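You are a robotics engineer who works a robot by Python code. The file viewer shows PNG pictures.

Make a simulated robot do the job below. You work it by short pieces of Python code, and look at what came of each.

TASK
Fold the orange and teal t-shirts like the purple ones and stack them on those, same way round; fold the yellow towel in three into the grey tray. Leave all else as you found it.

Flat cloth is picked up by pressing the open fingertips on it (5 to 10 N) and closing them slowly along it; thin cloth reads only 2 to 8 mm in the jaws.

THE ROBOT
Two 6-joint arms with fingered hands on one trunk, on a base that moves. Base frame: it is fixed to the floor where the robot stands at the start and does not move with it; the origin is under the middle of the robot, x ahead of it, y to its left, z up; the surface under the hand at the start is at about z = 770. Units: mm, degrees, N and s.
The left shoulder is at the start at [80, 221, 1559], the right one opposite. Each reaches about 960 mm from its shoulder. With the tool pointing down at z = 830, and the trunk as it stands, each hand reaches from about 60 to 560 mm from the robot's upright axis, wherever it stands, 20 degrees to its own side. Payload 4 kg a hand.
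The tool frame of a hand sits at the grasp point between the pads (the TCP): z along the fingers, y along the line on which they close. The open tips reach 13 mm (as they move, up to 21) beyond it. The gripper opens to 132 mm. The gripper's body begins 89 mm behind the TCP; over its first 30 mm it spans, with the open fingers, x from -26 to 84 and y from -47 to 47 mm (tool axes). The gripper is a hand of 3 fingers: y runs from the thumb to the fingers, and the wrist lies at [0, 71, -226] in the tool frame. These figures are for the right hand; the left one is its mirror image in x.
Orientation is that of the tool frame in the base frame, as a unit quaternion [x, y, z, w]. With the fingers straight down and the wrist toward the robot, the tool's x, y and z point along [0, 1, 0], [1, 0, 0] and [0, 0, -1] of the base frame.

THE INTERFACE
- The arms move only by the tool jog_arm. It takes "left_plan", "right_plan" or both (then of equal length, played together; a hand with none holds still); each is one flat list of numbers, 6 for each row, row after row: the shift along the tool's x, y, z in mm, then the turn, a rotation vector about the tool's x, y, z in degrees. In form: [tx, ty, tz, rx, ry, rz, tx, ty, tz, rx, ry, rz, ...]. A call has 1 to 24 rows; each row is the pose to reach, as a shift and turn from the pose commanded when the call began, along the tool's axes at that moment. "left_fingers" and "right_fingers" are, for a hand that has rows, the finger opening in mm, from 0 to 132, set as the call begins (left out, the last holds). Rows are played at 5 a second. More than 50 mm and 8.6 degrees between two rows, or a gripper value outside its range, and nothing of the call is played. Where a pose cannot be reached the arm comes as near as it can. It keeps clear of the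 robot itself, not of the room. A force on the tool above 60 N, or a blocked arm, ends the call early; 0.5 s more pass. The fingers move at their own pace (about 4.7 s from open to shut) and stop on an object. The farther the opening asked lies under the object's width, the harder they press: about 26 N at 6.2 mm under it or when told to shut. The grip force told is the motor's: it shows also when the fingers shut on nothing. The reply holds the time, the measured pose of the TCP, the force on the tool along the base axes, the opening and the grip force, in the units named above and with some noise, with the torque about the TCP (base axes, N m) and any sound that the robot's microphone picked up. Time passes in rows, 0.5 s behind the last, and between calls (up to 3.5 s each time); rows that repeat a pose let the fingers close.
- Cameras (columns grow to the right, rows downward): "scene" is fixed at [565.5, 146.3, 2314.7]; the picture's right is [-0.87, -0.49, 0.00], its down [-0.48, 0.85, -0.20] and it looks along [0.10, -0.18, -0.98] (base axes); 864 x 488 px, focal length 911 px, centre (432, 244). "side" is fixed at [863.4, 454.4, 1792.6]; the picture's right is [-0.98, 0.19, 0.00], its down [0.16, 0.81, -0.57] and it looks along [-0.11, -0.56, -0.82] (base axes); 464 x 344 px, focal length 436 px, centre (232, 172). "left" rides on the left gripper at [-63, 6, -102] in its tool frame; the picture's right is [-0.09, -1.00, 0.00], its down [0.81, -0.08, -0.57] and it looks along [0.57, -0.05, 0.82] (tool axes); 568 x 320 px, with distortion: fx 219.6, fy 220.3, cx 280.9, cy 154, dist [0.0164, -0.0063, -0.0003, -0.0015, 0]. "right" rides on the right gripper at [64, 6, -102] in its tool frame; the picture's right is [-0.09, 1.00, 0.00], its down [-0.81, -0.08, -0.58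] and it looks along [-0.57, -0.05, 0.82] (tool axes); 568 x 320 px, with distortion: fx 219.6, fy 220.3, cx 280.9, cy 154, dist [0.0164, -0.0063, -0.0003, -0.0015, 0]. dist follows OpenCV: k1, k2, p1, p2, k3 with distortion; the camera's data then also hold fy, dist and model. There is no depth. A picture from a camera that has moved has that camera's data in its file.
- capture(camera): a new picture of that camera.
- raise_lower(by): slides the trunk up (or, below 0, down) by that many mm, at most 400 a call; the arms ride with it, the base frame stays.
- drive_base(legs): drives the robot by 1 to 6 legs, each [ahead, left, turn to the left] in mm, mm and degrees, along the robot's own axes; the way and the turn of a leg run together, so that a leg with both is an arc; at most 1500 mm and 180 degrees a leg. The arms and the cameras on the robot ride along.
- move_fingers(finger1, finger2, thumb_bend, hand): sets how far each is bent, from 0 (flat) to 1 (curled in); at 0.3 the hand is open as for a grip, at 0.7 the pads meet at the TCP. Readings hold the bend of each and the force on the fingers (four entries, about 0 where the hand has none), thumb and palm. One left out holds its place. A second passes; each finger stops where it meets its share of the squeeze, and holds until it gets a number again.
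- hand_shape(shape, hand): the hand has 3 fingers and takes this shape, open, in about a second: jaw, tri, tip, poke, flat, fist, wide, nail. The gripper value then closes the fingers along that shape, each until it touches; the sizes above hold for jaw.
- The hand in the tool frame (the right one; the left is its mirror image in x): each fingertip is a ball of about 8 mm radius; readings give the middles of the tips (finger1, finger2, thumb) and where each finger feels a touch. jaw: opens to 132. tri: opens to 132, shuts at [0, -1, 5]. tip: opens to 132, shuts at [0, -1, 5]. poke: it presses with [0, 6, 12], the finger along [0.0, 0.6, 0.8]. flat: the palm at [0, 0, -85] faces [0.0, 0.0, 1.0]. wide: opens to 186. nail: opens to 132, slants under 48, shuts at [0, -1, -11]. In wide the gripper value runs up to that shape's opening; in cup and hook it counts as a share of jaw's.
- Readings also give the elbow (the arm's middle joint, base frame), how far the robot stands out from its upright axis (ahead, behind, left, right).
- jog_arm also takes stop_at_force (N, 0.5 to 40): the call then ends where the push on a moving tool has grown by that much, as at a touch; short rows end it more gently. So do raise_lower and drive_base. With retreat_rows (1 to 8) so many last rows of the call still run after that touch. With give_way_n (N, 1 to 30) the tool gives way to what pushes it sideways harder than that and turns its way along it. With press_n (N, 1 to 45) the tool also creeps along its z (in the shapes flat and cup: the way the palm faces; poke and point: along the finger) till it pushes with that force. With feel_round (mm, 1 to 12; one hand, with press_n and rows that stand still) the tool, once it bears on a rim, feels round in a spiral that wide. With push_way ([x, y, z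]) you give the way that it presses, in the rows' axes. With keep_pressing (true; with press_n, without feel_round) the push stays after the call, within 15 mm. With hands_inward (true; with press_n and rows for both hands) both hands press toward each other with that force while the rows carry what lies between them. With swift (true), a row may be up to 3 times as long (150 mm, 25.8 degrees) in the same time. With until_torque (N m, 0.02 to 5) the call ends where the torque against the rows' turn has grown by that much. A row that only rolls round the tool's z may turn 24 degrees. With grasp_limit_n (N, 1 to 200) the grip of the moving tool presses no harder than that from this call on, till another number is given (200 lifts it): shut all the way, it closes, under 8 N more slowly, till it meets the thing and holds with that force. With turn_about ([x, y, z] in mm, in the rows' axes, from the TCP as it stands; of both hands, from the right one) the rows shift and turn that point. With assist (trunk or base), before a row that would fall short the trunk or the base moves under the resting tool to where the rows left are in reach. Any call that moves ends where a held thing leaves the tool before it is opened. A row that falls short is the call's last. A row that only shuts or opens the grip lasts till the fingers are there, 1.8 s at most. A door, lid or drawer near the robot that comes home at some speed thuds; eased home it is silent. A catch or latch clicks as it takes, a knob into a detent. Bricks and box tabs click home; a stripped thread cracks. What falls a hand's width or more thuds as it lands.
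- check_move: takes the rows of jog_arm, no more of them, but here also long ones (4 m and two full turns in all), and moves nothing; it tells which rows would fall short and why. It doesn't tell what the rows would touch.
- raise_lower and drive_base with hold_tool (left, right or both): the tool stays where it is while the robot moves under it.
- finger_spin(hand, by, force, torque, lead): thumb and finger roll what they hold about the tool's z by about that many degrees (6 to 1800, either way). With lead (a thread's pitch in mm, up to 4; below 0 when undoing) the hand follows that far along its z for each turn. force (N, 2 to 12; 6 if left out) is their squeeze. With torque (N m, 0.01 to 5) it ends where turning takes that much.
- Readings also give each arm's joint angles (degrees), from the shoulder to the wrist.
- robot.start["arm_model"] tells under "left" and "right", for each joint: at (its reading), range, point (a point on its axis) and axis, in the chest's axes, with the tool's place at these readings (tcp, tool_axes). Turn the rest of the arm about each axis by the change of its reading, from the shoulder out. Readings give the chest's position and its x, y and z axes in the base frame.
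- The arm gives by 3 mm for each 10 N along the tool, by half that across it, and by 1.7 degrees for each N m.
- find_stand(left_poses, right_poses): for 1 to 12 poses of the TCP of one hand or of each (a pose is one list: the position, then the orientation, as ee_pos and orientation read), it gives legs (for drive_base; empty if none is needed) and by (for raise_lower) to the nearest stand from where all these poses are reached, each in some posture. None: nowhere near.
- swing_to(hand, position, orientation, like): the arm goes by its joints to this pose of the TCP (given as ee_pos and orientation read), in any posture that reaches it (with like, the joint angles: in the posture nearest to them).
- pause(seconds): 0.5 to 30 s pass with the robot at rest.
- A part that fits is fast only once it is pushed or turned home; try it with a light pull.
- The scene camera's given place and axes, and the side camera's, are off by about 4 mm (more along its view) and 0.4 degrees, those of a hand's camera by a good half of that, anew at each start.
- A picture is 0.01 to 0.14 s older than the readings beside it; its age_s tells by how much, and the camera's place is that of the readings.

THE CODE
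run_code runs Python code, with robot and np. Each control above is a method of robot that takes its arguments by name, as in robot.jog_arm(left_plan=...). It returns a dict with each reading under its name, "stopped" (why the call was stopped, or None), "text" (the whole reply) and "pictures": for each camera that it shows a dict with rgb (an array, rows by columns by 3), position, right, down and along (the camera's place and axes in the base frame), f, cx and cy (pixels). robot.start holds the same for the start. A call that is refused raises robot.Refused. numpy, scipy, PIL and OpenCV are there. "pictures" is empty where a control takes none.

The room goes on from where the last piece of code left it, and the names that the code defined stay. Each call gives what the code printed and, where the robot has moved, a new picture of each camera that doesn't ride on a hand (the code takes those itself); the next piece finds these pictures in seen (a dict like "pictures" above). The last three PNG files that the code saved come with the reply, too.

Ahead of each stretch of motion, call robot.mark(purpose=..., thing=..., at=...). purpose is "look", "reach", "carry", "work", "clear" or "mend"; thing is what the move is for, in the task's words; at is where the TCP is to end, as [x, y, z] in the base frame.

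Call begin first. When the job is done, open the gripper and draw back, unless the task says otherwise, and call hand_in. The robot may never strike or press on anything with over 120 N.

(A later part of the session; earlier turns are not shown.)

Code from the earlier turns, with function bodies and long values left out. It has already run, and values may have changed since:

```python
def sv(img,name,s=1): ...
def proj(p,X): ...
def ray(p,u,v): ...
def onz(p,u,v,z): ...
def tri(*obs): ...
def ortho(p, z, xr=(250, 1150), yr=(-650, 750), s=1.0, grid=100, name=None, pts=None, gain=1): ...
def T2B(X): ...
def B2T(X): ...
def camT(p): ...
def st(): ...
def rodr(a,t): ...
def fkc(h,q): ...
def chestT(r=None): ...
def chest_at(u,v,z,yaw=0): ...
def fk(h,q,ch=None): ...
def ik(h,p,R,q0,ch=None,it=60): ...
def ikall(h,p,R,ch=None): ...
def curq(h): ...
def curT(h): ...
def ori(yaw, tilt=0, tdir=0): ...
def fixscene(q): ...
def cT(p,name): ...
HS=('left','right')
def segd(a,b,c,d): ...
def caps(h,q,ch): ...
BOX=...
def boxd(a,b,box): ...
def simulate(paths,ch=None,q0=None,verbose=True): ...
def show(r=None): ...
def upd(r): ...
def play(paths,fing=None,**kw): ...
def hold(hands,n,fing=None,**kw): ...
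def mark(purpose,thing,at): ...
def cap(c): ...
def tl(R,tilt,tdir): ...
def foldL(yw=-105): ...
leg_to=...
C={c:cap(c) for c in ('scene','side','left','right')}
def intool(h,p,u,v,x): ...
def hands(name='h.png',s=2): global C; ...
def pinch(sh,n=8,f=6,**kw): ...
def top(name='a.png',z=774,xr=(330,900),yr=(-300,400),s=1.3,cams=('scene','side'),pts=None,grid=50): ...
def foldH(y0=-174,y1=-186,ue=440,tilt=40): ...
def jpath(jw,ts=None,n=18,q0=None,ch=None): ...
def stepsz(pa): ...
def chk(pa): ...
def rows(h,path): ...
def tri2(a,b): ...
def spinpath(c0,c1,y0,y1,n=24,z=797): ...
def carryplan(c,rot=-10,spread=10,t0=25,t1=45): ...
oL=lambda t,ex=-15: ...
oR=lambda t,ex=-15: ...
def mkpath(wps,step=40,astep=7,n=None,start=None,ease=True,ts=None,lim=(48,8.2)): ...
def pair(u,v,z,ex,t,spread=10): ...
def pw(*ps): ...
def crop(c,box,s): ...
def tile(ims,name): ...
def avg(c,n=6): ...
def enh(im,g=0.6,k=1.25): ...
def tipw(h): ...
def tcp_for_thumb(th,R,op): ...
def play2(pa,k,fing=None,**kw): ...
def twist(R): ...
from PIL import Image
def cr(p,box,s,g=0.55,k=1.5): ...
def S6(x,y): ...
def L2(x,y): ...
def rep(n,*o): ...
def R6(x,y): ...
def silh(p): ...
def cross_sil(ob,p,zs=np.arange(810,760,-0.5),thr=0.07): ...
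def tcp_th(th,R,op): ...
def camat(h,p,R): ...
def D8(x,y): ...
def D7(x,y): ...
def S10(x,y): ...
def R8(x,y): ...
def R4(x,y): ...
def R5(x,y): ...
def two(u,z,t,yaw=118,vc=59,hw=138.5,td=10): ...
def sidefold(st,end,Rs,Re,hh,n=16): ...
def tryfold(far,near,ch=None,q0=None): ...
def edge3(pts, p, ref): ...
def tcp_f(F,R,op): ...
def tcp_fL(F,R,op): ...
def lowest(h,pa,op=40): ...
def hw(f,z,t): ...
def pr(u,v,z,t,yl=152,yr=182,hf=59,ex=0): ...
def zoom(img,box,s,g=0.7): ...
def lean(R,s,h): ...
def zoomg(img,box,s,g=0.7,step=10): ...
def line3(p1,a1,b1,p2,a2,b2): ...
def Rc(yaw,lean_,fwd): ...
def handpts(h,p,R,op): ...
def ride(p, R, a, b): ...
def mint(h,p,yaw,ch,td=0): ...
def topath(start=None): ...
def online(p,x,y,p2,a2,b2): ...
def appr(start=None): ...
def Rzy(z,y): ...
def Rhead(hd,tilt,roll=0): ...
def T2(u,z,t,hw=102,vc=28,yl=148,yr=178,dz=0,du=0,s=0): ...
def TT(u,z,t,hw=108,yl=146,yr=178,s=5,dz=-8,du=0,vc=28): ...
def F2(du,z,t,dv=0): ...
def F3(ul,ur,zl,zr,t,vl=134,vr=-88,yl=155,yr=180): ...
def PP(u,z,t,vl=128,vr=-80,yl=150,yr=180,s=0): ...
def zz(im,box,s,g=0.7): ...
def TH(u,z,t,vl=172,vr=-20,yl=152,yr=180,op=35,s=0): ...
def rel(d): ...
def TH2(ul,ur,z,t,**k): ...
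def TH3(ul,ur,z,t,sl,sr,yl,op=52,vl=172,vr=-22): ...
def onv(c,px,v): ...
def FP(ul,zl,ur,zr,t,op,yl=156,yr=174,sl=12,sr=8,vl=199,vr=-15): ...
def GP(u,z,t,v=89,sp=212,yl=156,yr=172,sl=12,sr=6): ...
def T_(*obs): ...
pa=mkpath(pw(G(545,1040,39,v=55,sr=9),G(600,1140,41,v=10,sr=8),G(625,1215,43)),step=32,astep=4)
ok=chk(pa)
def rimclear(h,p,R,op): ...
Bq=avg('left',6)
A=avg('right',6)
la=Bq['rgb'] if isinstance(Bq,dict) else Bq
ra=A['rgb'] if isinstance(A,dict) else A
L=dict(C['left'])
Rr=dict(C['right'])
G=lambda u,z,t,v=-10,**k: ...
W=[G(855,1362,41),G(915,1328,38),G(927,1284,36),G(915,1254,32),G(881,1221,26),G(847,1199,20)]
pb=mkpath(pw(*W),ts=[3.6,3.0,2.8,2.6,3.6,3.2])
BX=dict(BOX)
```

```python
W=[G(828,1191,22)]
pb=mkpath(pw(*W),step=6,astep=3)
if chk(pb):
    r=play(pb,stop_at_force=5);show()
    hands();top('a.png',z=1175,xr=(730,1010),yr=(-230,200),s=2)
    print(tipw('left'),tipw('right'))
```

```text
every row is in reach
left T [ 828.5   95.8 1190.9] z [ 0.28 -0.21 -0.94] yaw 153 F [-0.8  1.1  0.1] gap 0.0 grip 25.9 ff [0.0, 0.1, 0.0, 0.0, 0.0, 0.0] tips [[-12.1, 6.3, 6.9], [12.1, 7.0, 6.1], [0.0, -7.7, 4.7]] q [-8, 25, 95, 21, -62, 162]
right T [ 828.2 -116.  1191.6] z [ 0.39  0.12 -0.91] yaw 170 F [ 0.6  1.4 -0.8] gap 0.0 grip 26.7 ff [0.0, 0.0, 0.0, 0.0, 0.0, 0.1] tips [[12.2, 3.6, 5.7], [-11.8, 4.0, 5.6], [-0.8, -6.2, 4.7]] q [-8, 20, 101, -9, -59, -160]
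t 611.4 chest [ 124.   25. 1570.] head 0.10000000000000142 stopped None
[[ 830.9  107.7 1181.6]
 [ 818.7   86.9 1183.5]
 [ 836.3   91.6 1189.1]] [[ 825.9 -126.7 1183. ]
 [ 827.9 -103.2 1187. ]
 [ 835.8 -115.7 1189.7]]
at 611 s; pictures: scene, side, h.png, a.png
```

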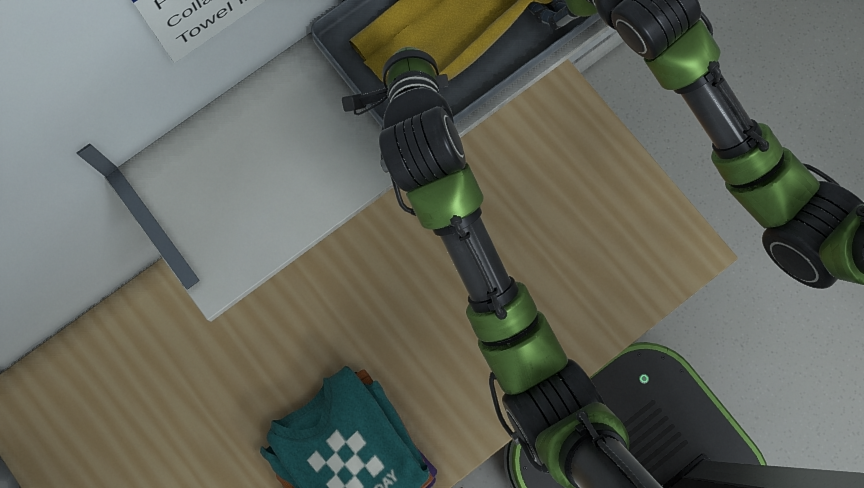

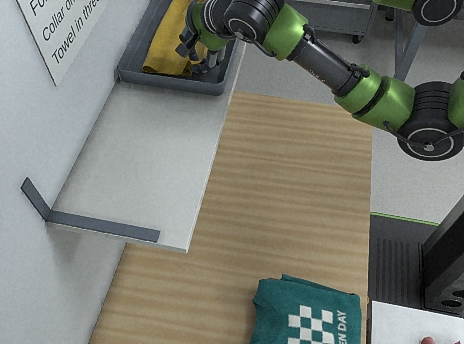

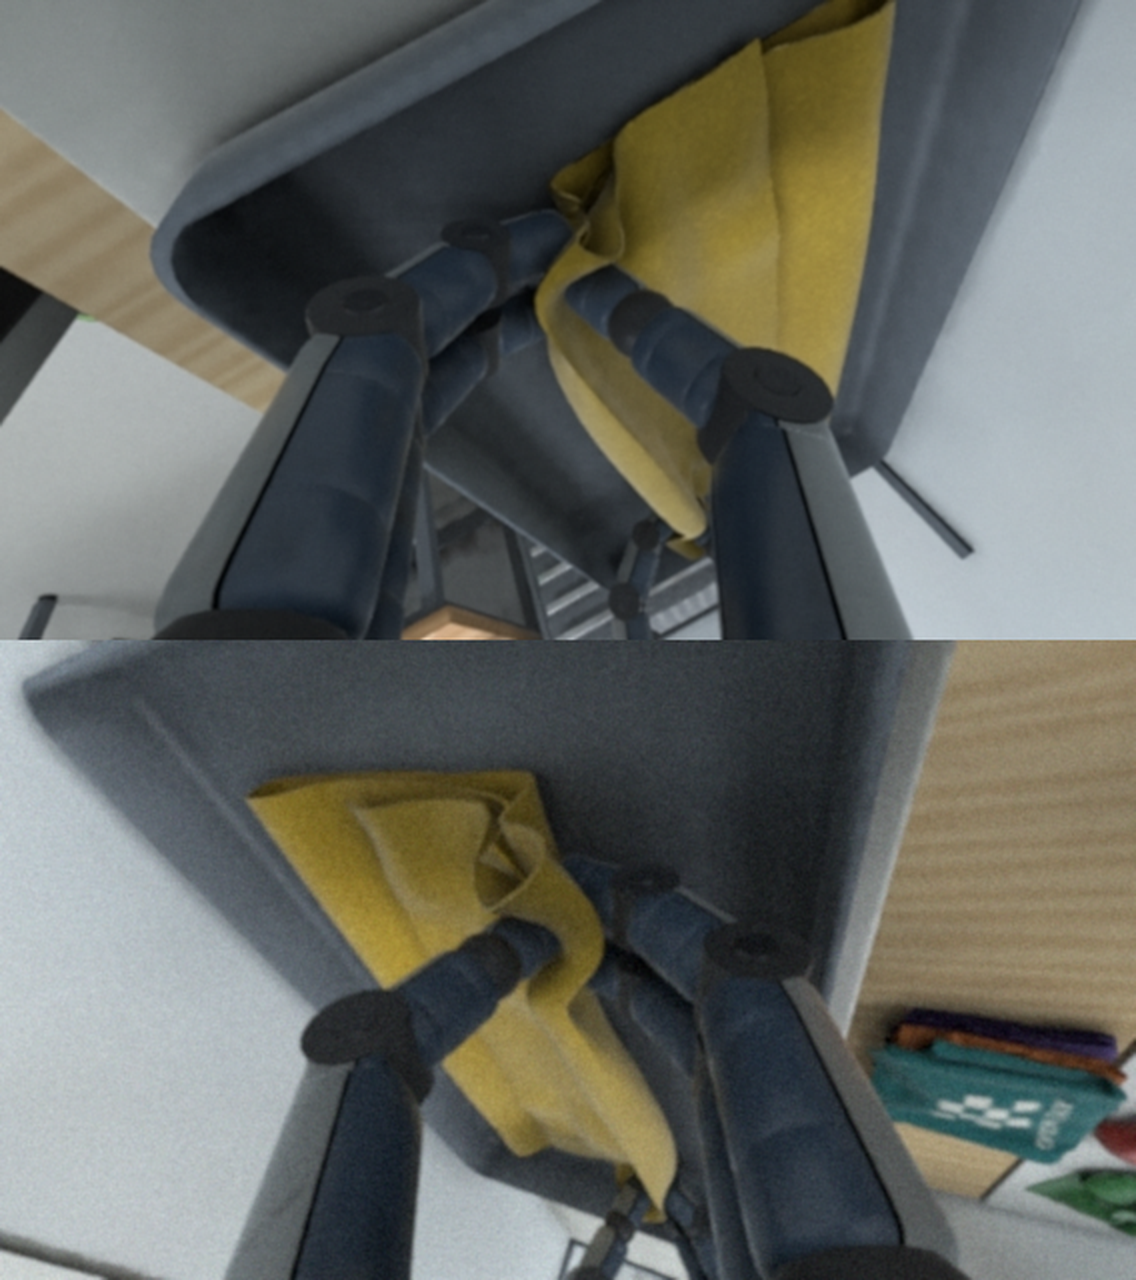

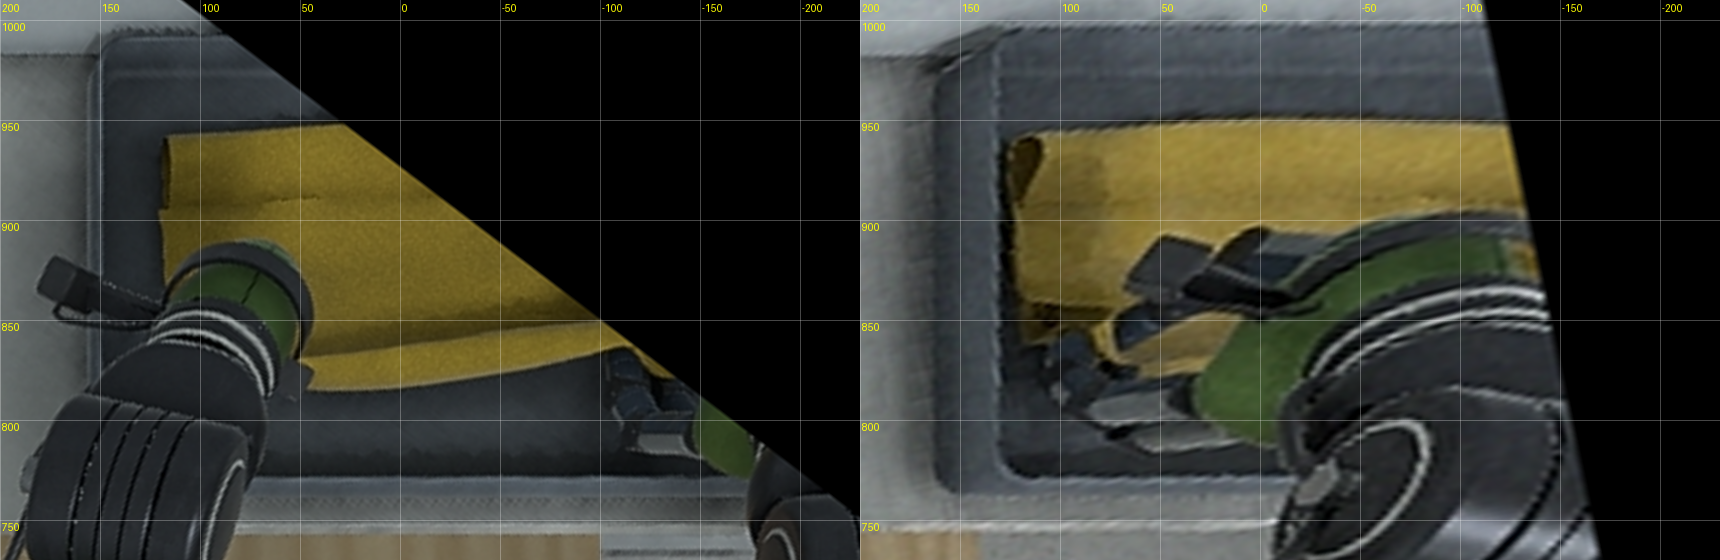

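```python
F=lambda u,z,t,op:FP(u-1.5,z,u+0.5,z+1,t,op,yl=154,yr=171,sl=13,sr=7,vl=97,vr=-115)
seq=[(826,1184,21,5),(825,1185,19,11),(823,1186,16,17),(820,1187,13,22),(815,1188,10,28),(809,1190,7,32),(803,1193,5,32),(798,1199,4,32),(795,1208,4,32),(793,1220,4,32),(792,1232,5,32),(792,1238,5,32)]
pa={h:[F(*s)[h] for s in seq] for h in HS}
BX=dict(BOX);BOX.pop('tray');simulate(pa);BOX.update(BX)
print([[float(rimclear(h,*pa[h][i],s[3])) for h in HS] for i,s in enumerate(seq)])
print('now',[float(rimclear(h,*curT(h),0)) for h in HS])
print([handpts('left',*pa['left'][i],s[3])['thumb'][0][[0,2]].tolist() for i,s in enumerate(seq)])
ok=chk(pa)
```

```text
rows 12 ikerr {'left': 0.3, 'right': 0.3} margin {'left': (1, 5, 9), 'right': (9, 5, 5)} jump {'left': 3, 'right': 3} clear {} qend {'left': [-8, 37, 88, 21, -84, 171], 'right': [-7, 33, 96, -5, -84, -163]}
[[5.1, 3.2], [6.6, 4.3], [8.4, 5.6], [9.7, 6.6], [9.7, 6.8], [8.8, 6.9], [7.2, 6.2], [7.1, 6.9], [10.8, 10.9], [17.4, 18.5], [25.4, 26.8], [30.5, 31.3]]
now [2.4, -1.3]
[[842.0, 1192.0], [847.0, 1194.0], [850.0, 1195.0], [852.0, 1196.0], [853.0, 1196.0], [851.0, 1196.0], [845.0, 1198.0], [840.0, 1203.0], [837.0, 1212.0], [835.0, 1224.0], [834.0, 1237.0], [834.0, 1243.0]]
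every row is in reach
at 611 s; pictures: scene, side
```

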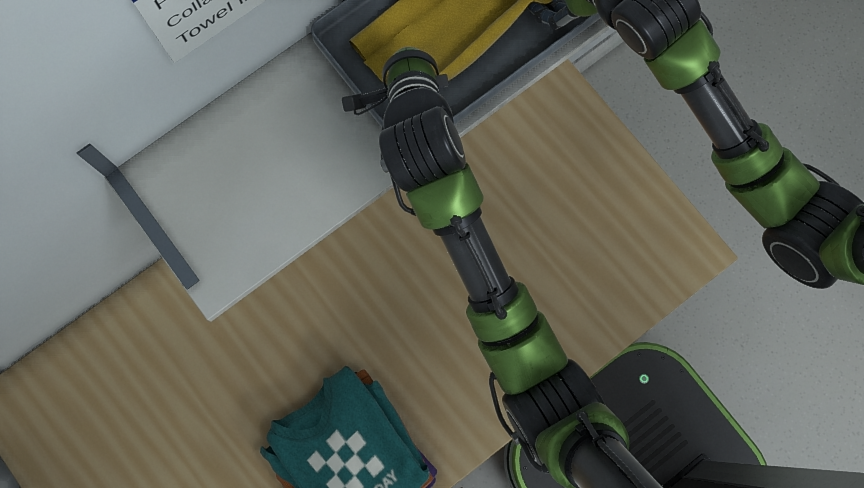

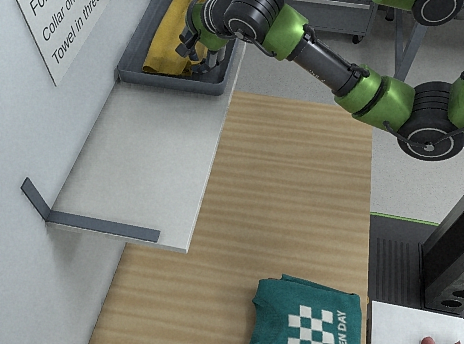

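```python
F=lambda u,z,t,op,yl=154:FP(u-1.5,z,u+0.5,z+1,t,op,yl=yl,yr=171,sl=13,sr=7,vl=97,vr=-115)
seq=[(828,1185,19,7,154),(826,1185,17,13,154),(823,1186,15,19,153),(820,1187,12,24,152),(815,1188,10,29,151),(809,1190,7,32,150),(803,1193,5,32,150),(798,1199,4,32,150),(795,1208,4,32,150),(793,1220,4,32,150),(792,1228,5,32,150)]
pa={h:[F(*s)[h] for s in seq] for h in HS}
mark('clear','yellow towel',pa['left'][-1][0])
r=play(pa,fing={'left':32,'right':32});show()
hands();top('a.png',z=1175,xr=(730,1010),yr=(-230,200),s=2)
print(tipw('left'),tipw('right'))
```

```text
left T [ 810.6   86.2 1234.4] z [-0.03 -0.19 -0.98] yaw 150 F [-1.2  0.9 -0.1] gap 32.5 grip 0.0 ff [0.1, 0.0, 0.0, 0.1, 0.0, 0.0] tips [[-11.6, 24.5, 4.9], [12.5, 23.5, 4.7], [-0.4, -25.5, 4.1]] q [-8, 36, 88, 23, -84, 168]
right T [ 814.8 -120.2 1235.3] z [ 0.11  0.12 -0.99] yaw 171 F [0.3 0.6 0. ] gap 33.7 grip 0.1 ff [0.0, 0.0, 0.1, 0.0, 0.0, 0.0] tips [[12.3, 23.9, 5.2], [-12.2, 23.8, 5.3], [0.6, -26.5, 4.6]] q [-7, 31, 97, -5, -83, -163]
t 614.2 chest [ 125.   25. 1570.] head 0.10000000000000142 stopped None
[[ 795.   107.2 1225.7]
 [ 783.8   86.3 1230.4]
 [ 832.7   73.1 1232.1]] [[ 790.1 -127.7 1226.3]
 [ 793.8 -103.8 1229.6]
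 [ 841.3 -124.4 1233.1]]
at 614 s; pictures: scene, side, h.png, a.png
```

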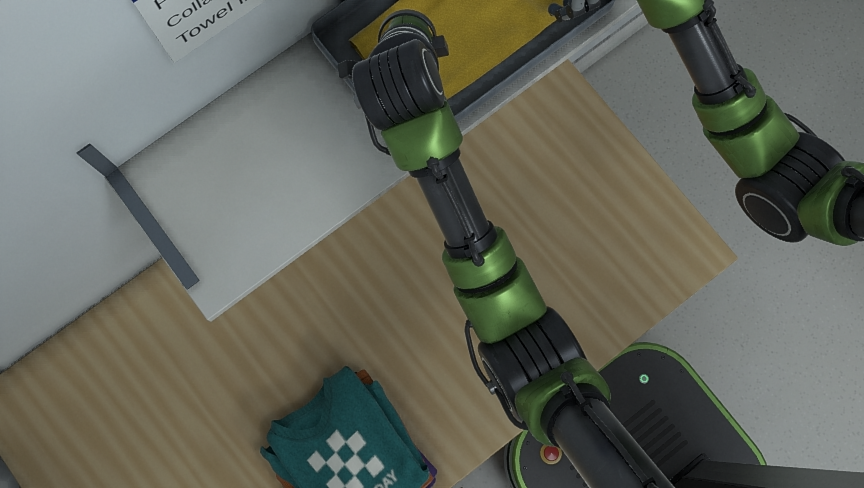

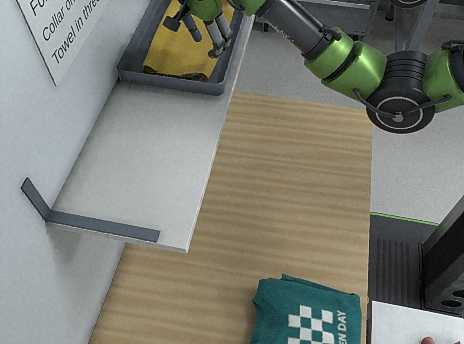

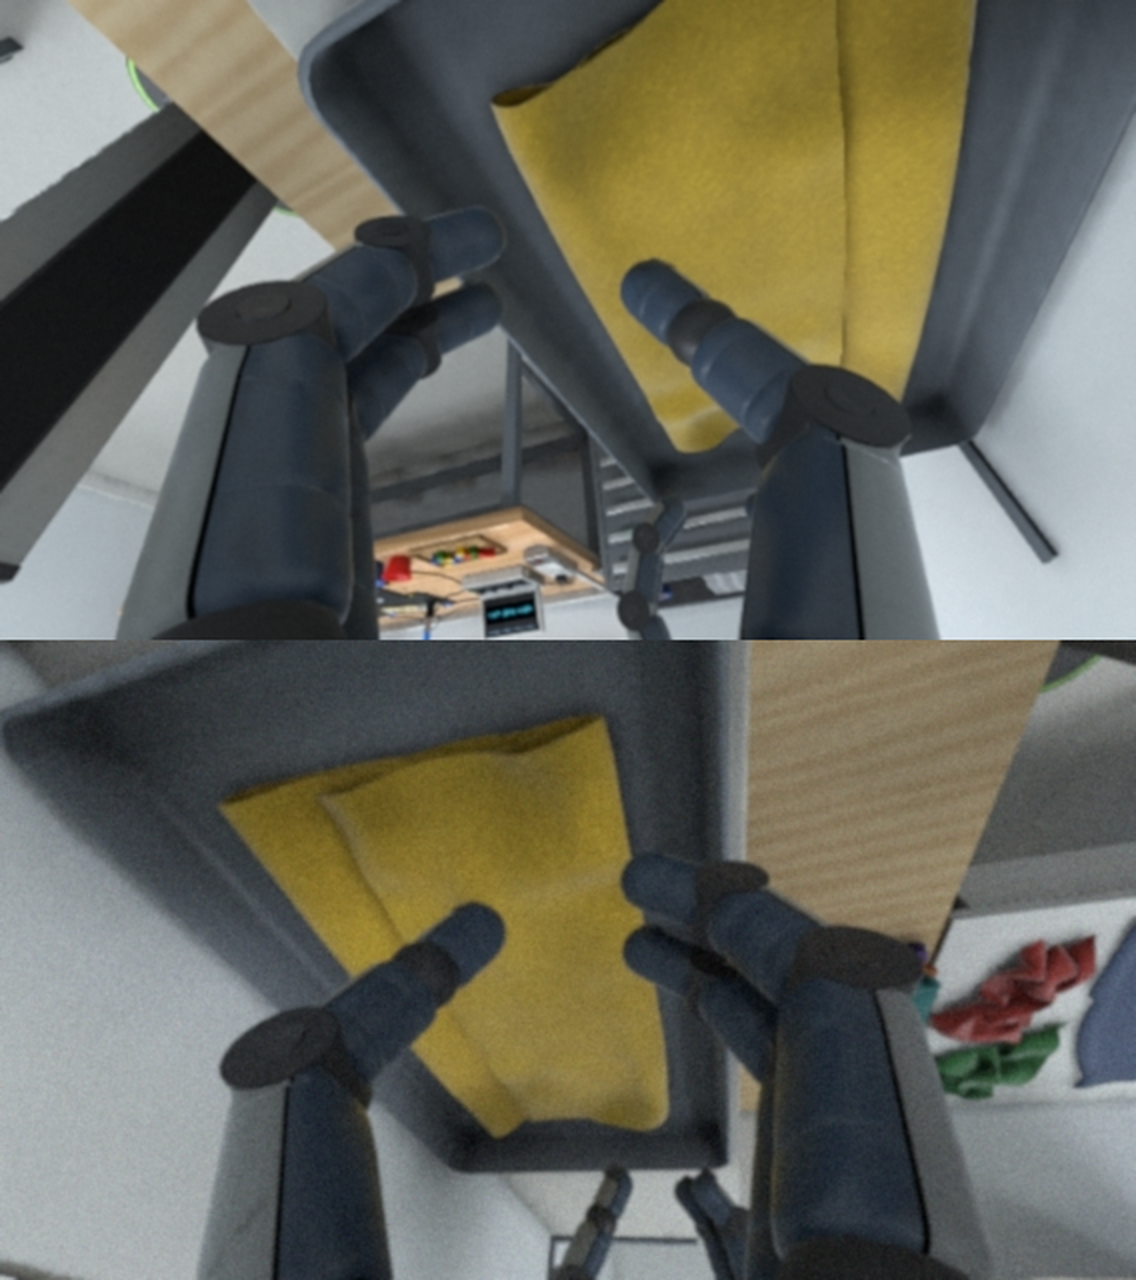

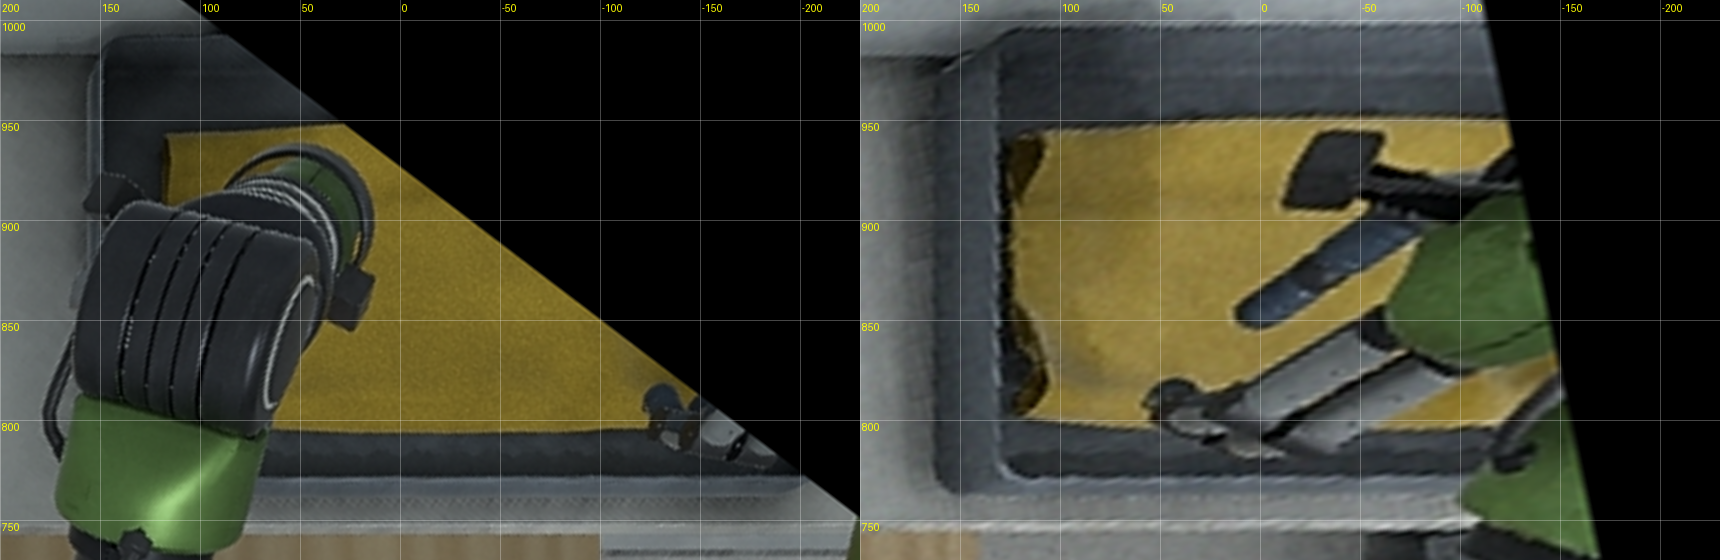

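```python
Bq=avg('left',6);A=avg('right',6)
la=Bq['rgb'] if isinstance(Bq,dict) else Bq;ra=A['rgb'] if isinstance(A,dict) else A
C['left']=dict(C['left'],rgb=la.astype(np.uint8));C['right']=dict(C['right'],rgb=ra.astype(np.uint8))
top('b.png',z=1175,xr=(740,1000),yr=(-220,180),s=2.2,cams=('left','right'))
Image.fromarray(np.vstack([zz(ra,(100,25,320,105),7,0.75),zz(la,(235,0,455,70),7,0.75)])).save('a.png')
for nm,px in [('far',(110,82)),('flap',(161,78)),('near',(303,38))]:
    print(nm,[onz(C['right'],*px,z).round() for z in (1170,1175,1180)])
```

```text
far [array([ 954., -153., 1170.]), array([ 948., -154., 1175.]), array([ 943., -156., 1180.])]
flap [array([ 910., -147., 1170.]), array([ 906., -149., 1175.]), array([ 902., -150., 1180.])]
near [array([ 797., -150., 1170.]), array([ 797., -151., 1175.]), array([ 797., -153., 1180.])]
at 614 s; pictures: b.png, a.png
```

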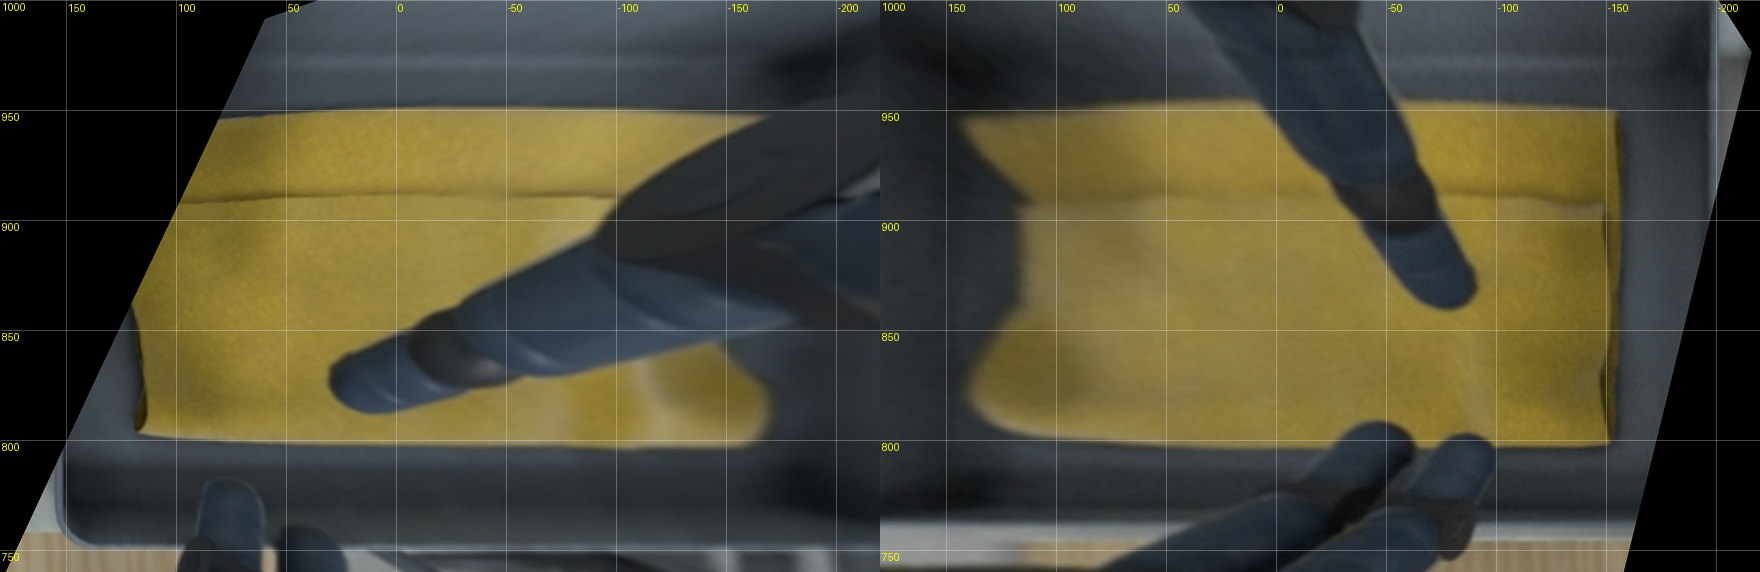

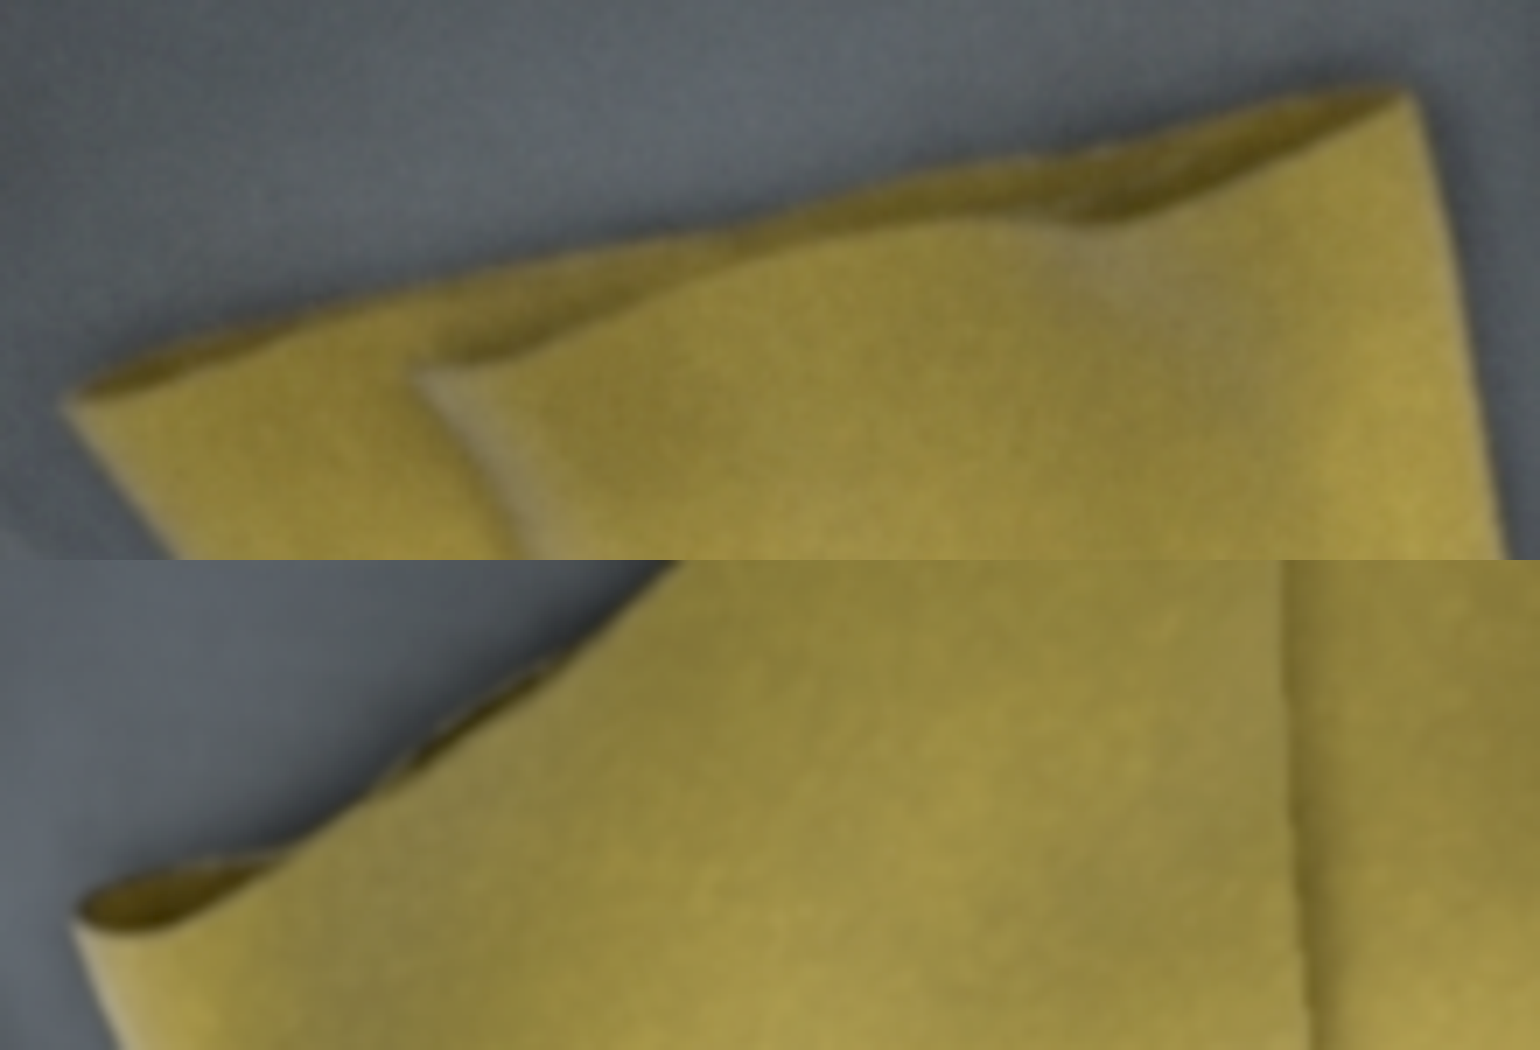

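```python
G=lambda u,z,t,sp:GP(u,z,t,v=-14,sp=sp,yl=149,yr=169,sl=13,sr=7)
W=[G(795,1275,7,214),G(735,1300,13,240),G(650,1295,18,280)]
pa=mkpath(pw(*W),step=30,astep=4)
simulate(pa)
if chk(pa):
    mark('clear','yellow towel',W[-1]['left'][0])
    r=play(pa,fing={'left':90,'right':90});show()
    hands()
    top('a.png',z=1175,xr=(730,1010),yr=(-230,200),s=2)
    top('b.png',z=860,xr=(340,700),yr=(300,640),s=2.4)
```

```text
rows 9 ikerr {'left': 0.2, 'right': 0.3} margin {'left': (2, 5, 4), 'right': (8, 5, 5)} jump {'left': 8, 'right': 7} clear {} qend {'left': [-6, 16, 132, 24, -96, 169], 'right': [-5, 11, 139, -6, -91, -164]}
every row is in reach
left T [ 650.5  126.5 1295.1] z [ 0.19 -0.19 -0.96] yaw 148 F [-0.9  0.7  0.1] gap 91.0 grip 0.0 ff [0.0, 0.0, 0.0, 0.0, 0.1, 0.0] tips [[-11.9, 52.8, 4.6], [12.5, 52.9, 4.4], [0.4, -53.9, 4.0]] q [-6, 16, 133, 24, -97, 170]
right T [ 649.6 -154.2 1295.5] z [ 0.32  0.12 -0.94] yaw 169 F [ 0.4  0.6 -1. ] gap 89.9 grip 0.0 ff [0.0, 0.0, 0.1, 0.0, 0.1, 0.1] tips [[11.8, 53.4, 4.9], [-12.2, 53.4, 5.2], [-0.1, -54.5, 4.4]] q [-5, 11, 140, -6, -92, -165]
t 617.4 chest [ 124.   25. 1570.] head 0.10000000000000142 stopped None
at 617 s; pictures: scene, side, h.png, a.png, b.png
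```

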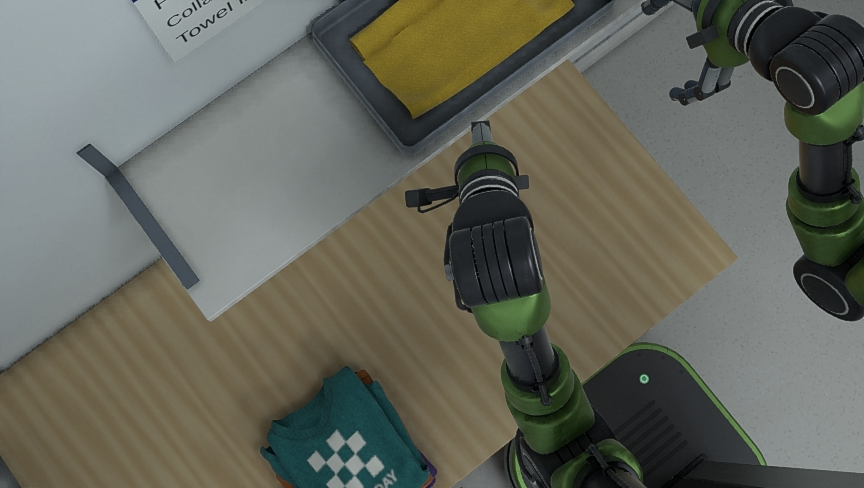

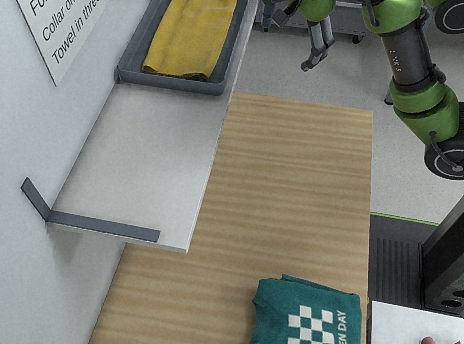

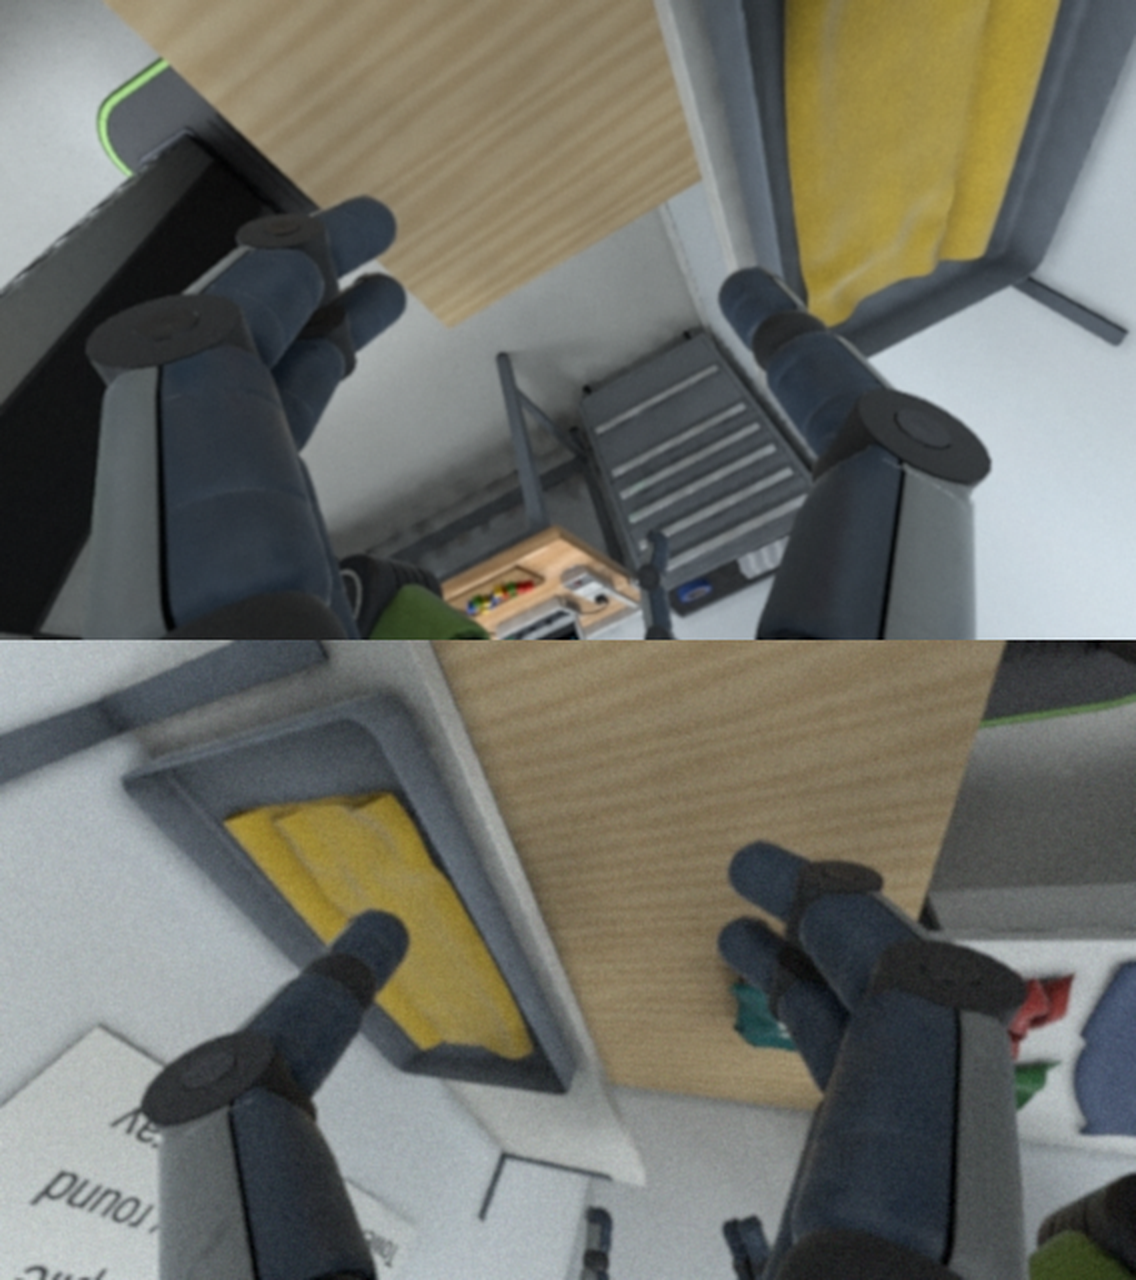

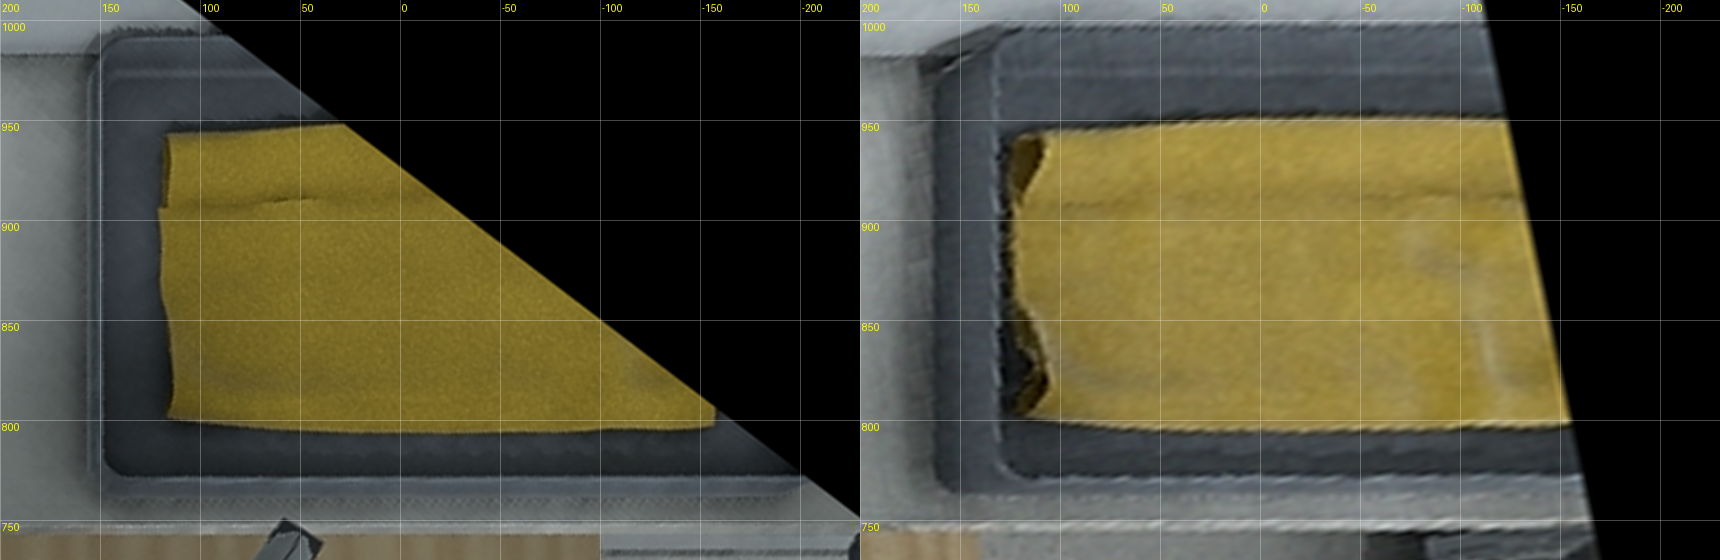

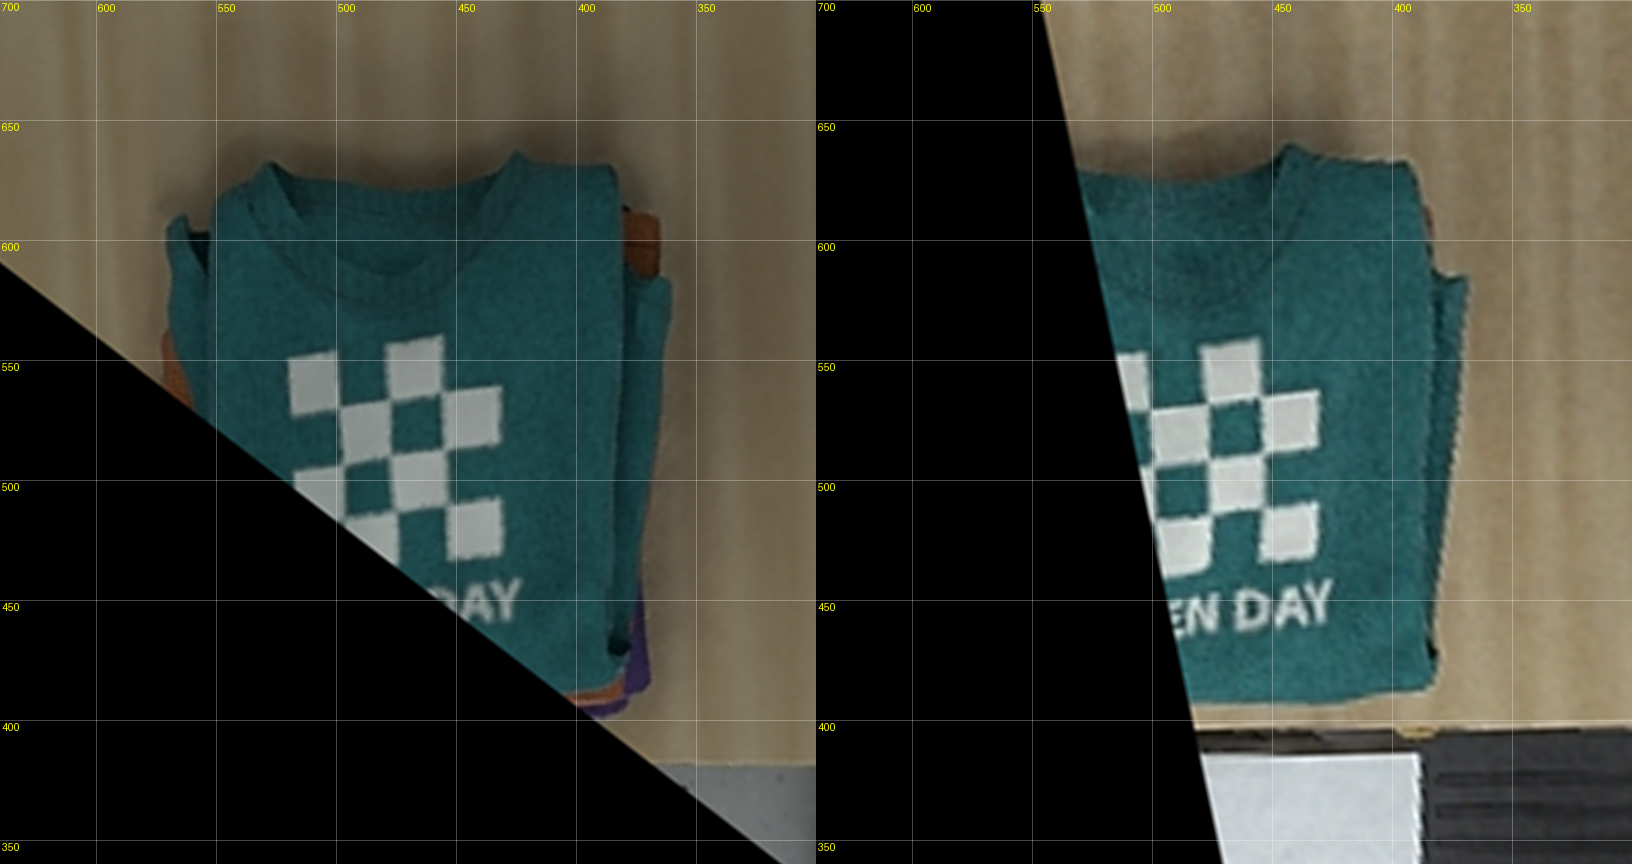

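```python
P0=robot.start['pictures']
Image.fromarray(np.vstack([P0['scene']['rgb'],C['scene']['rgb']])).resize((1296,1464)).save('a.png')
Image.fromarray(np.hstack([P0['side']['rgb'],C['side']['rgb']])).resize((1624,602)).save('b.png')
```

```text
at 617 s; pictures: a.png, b.png
```

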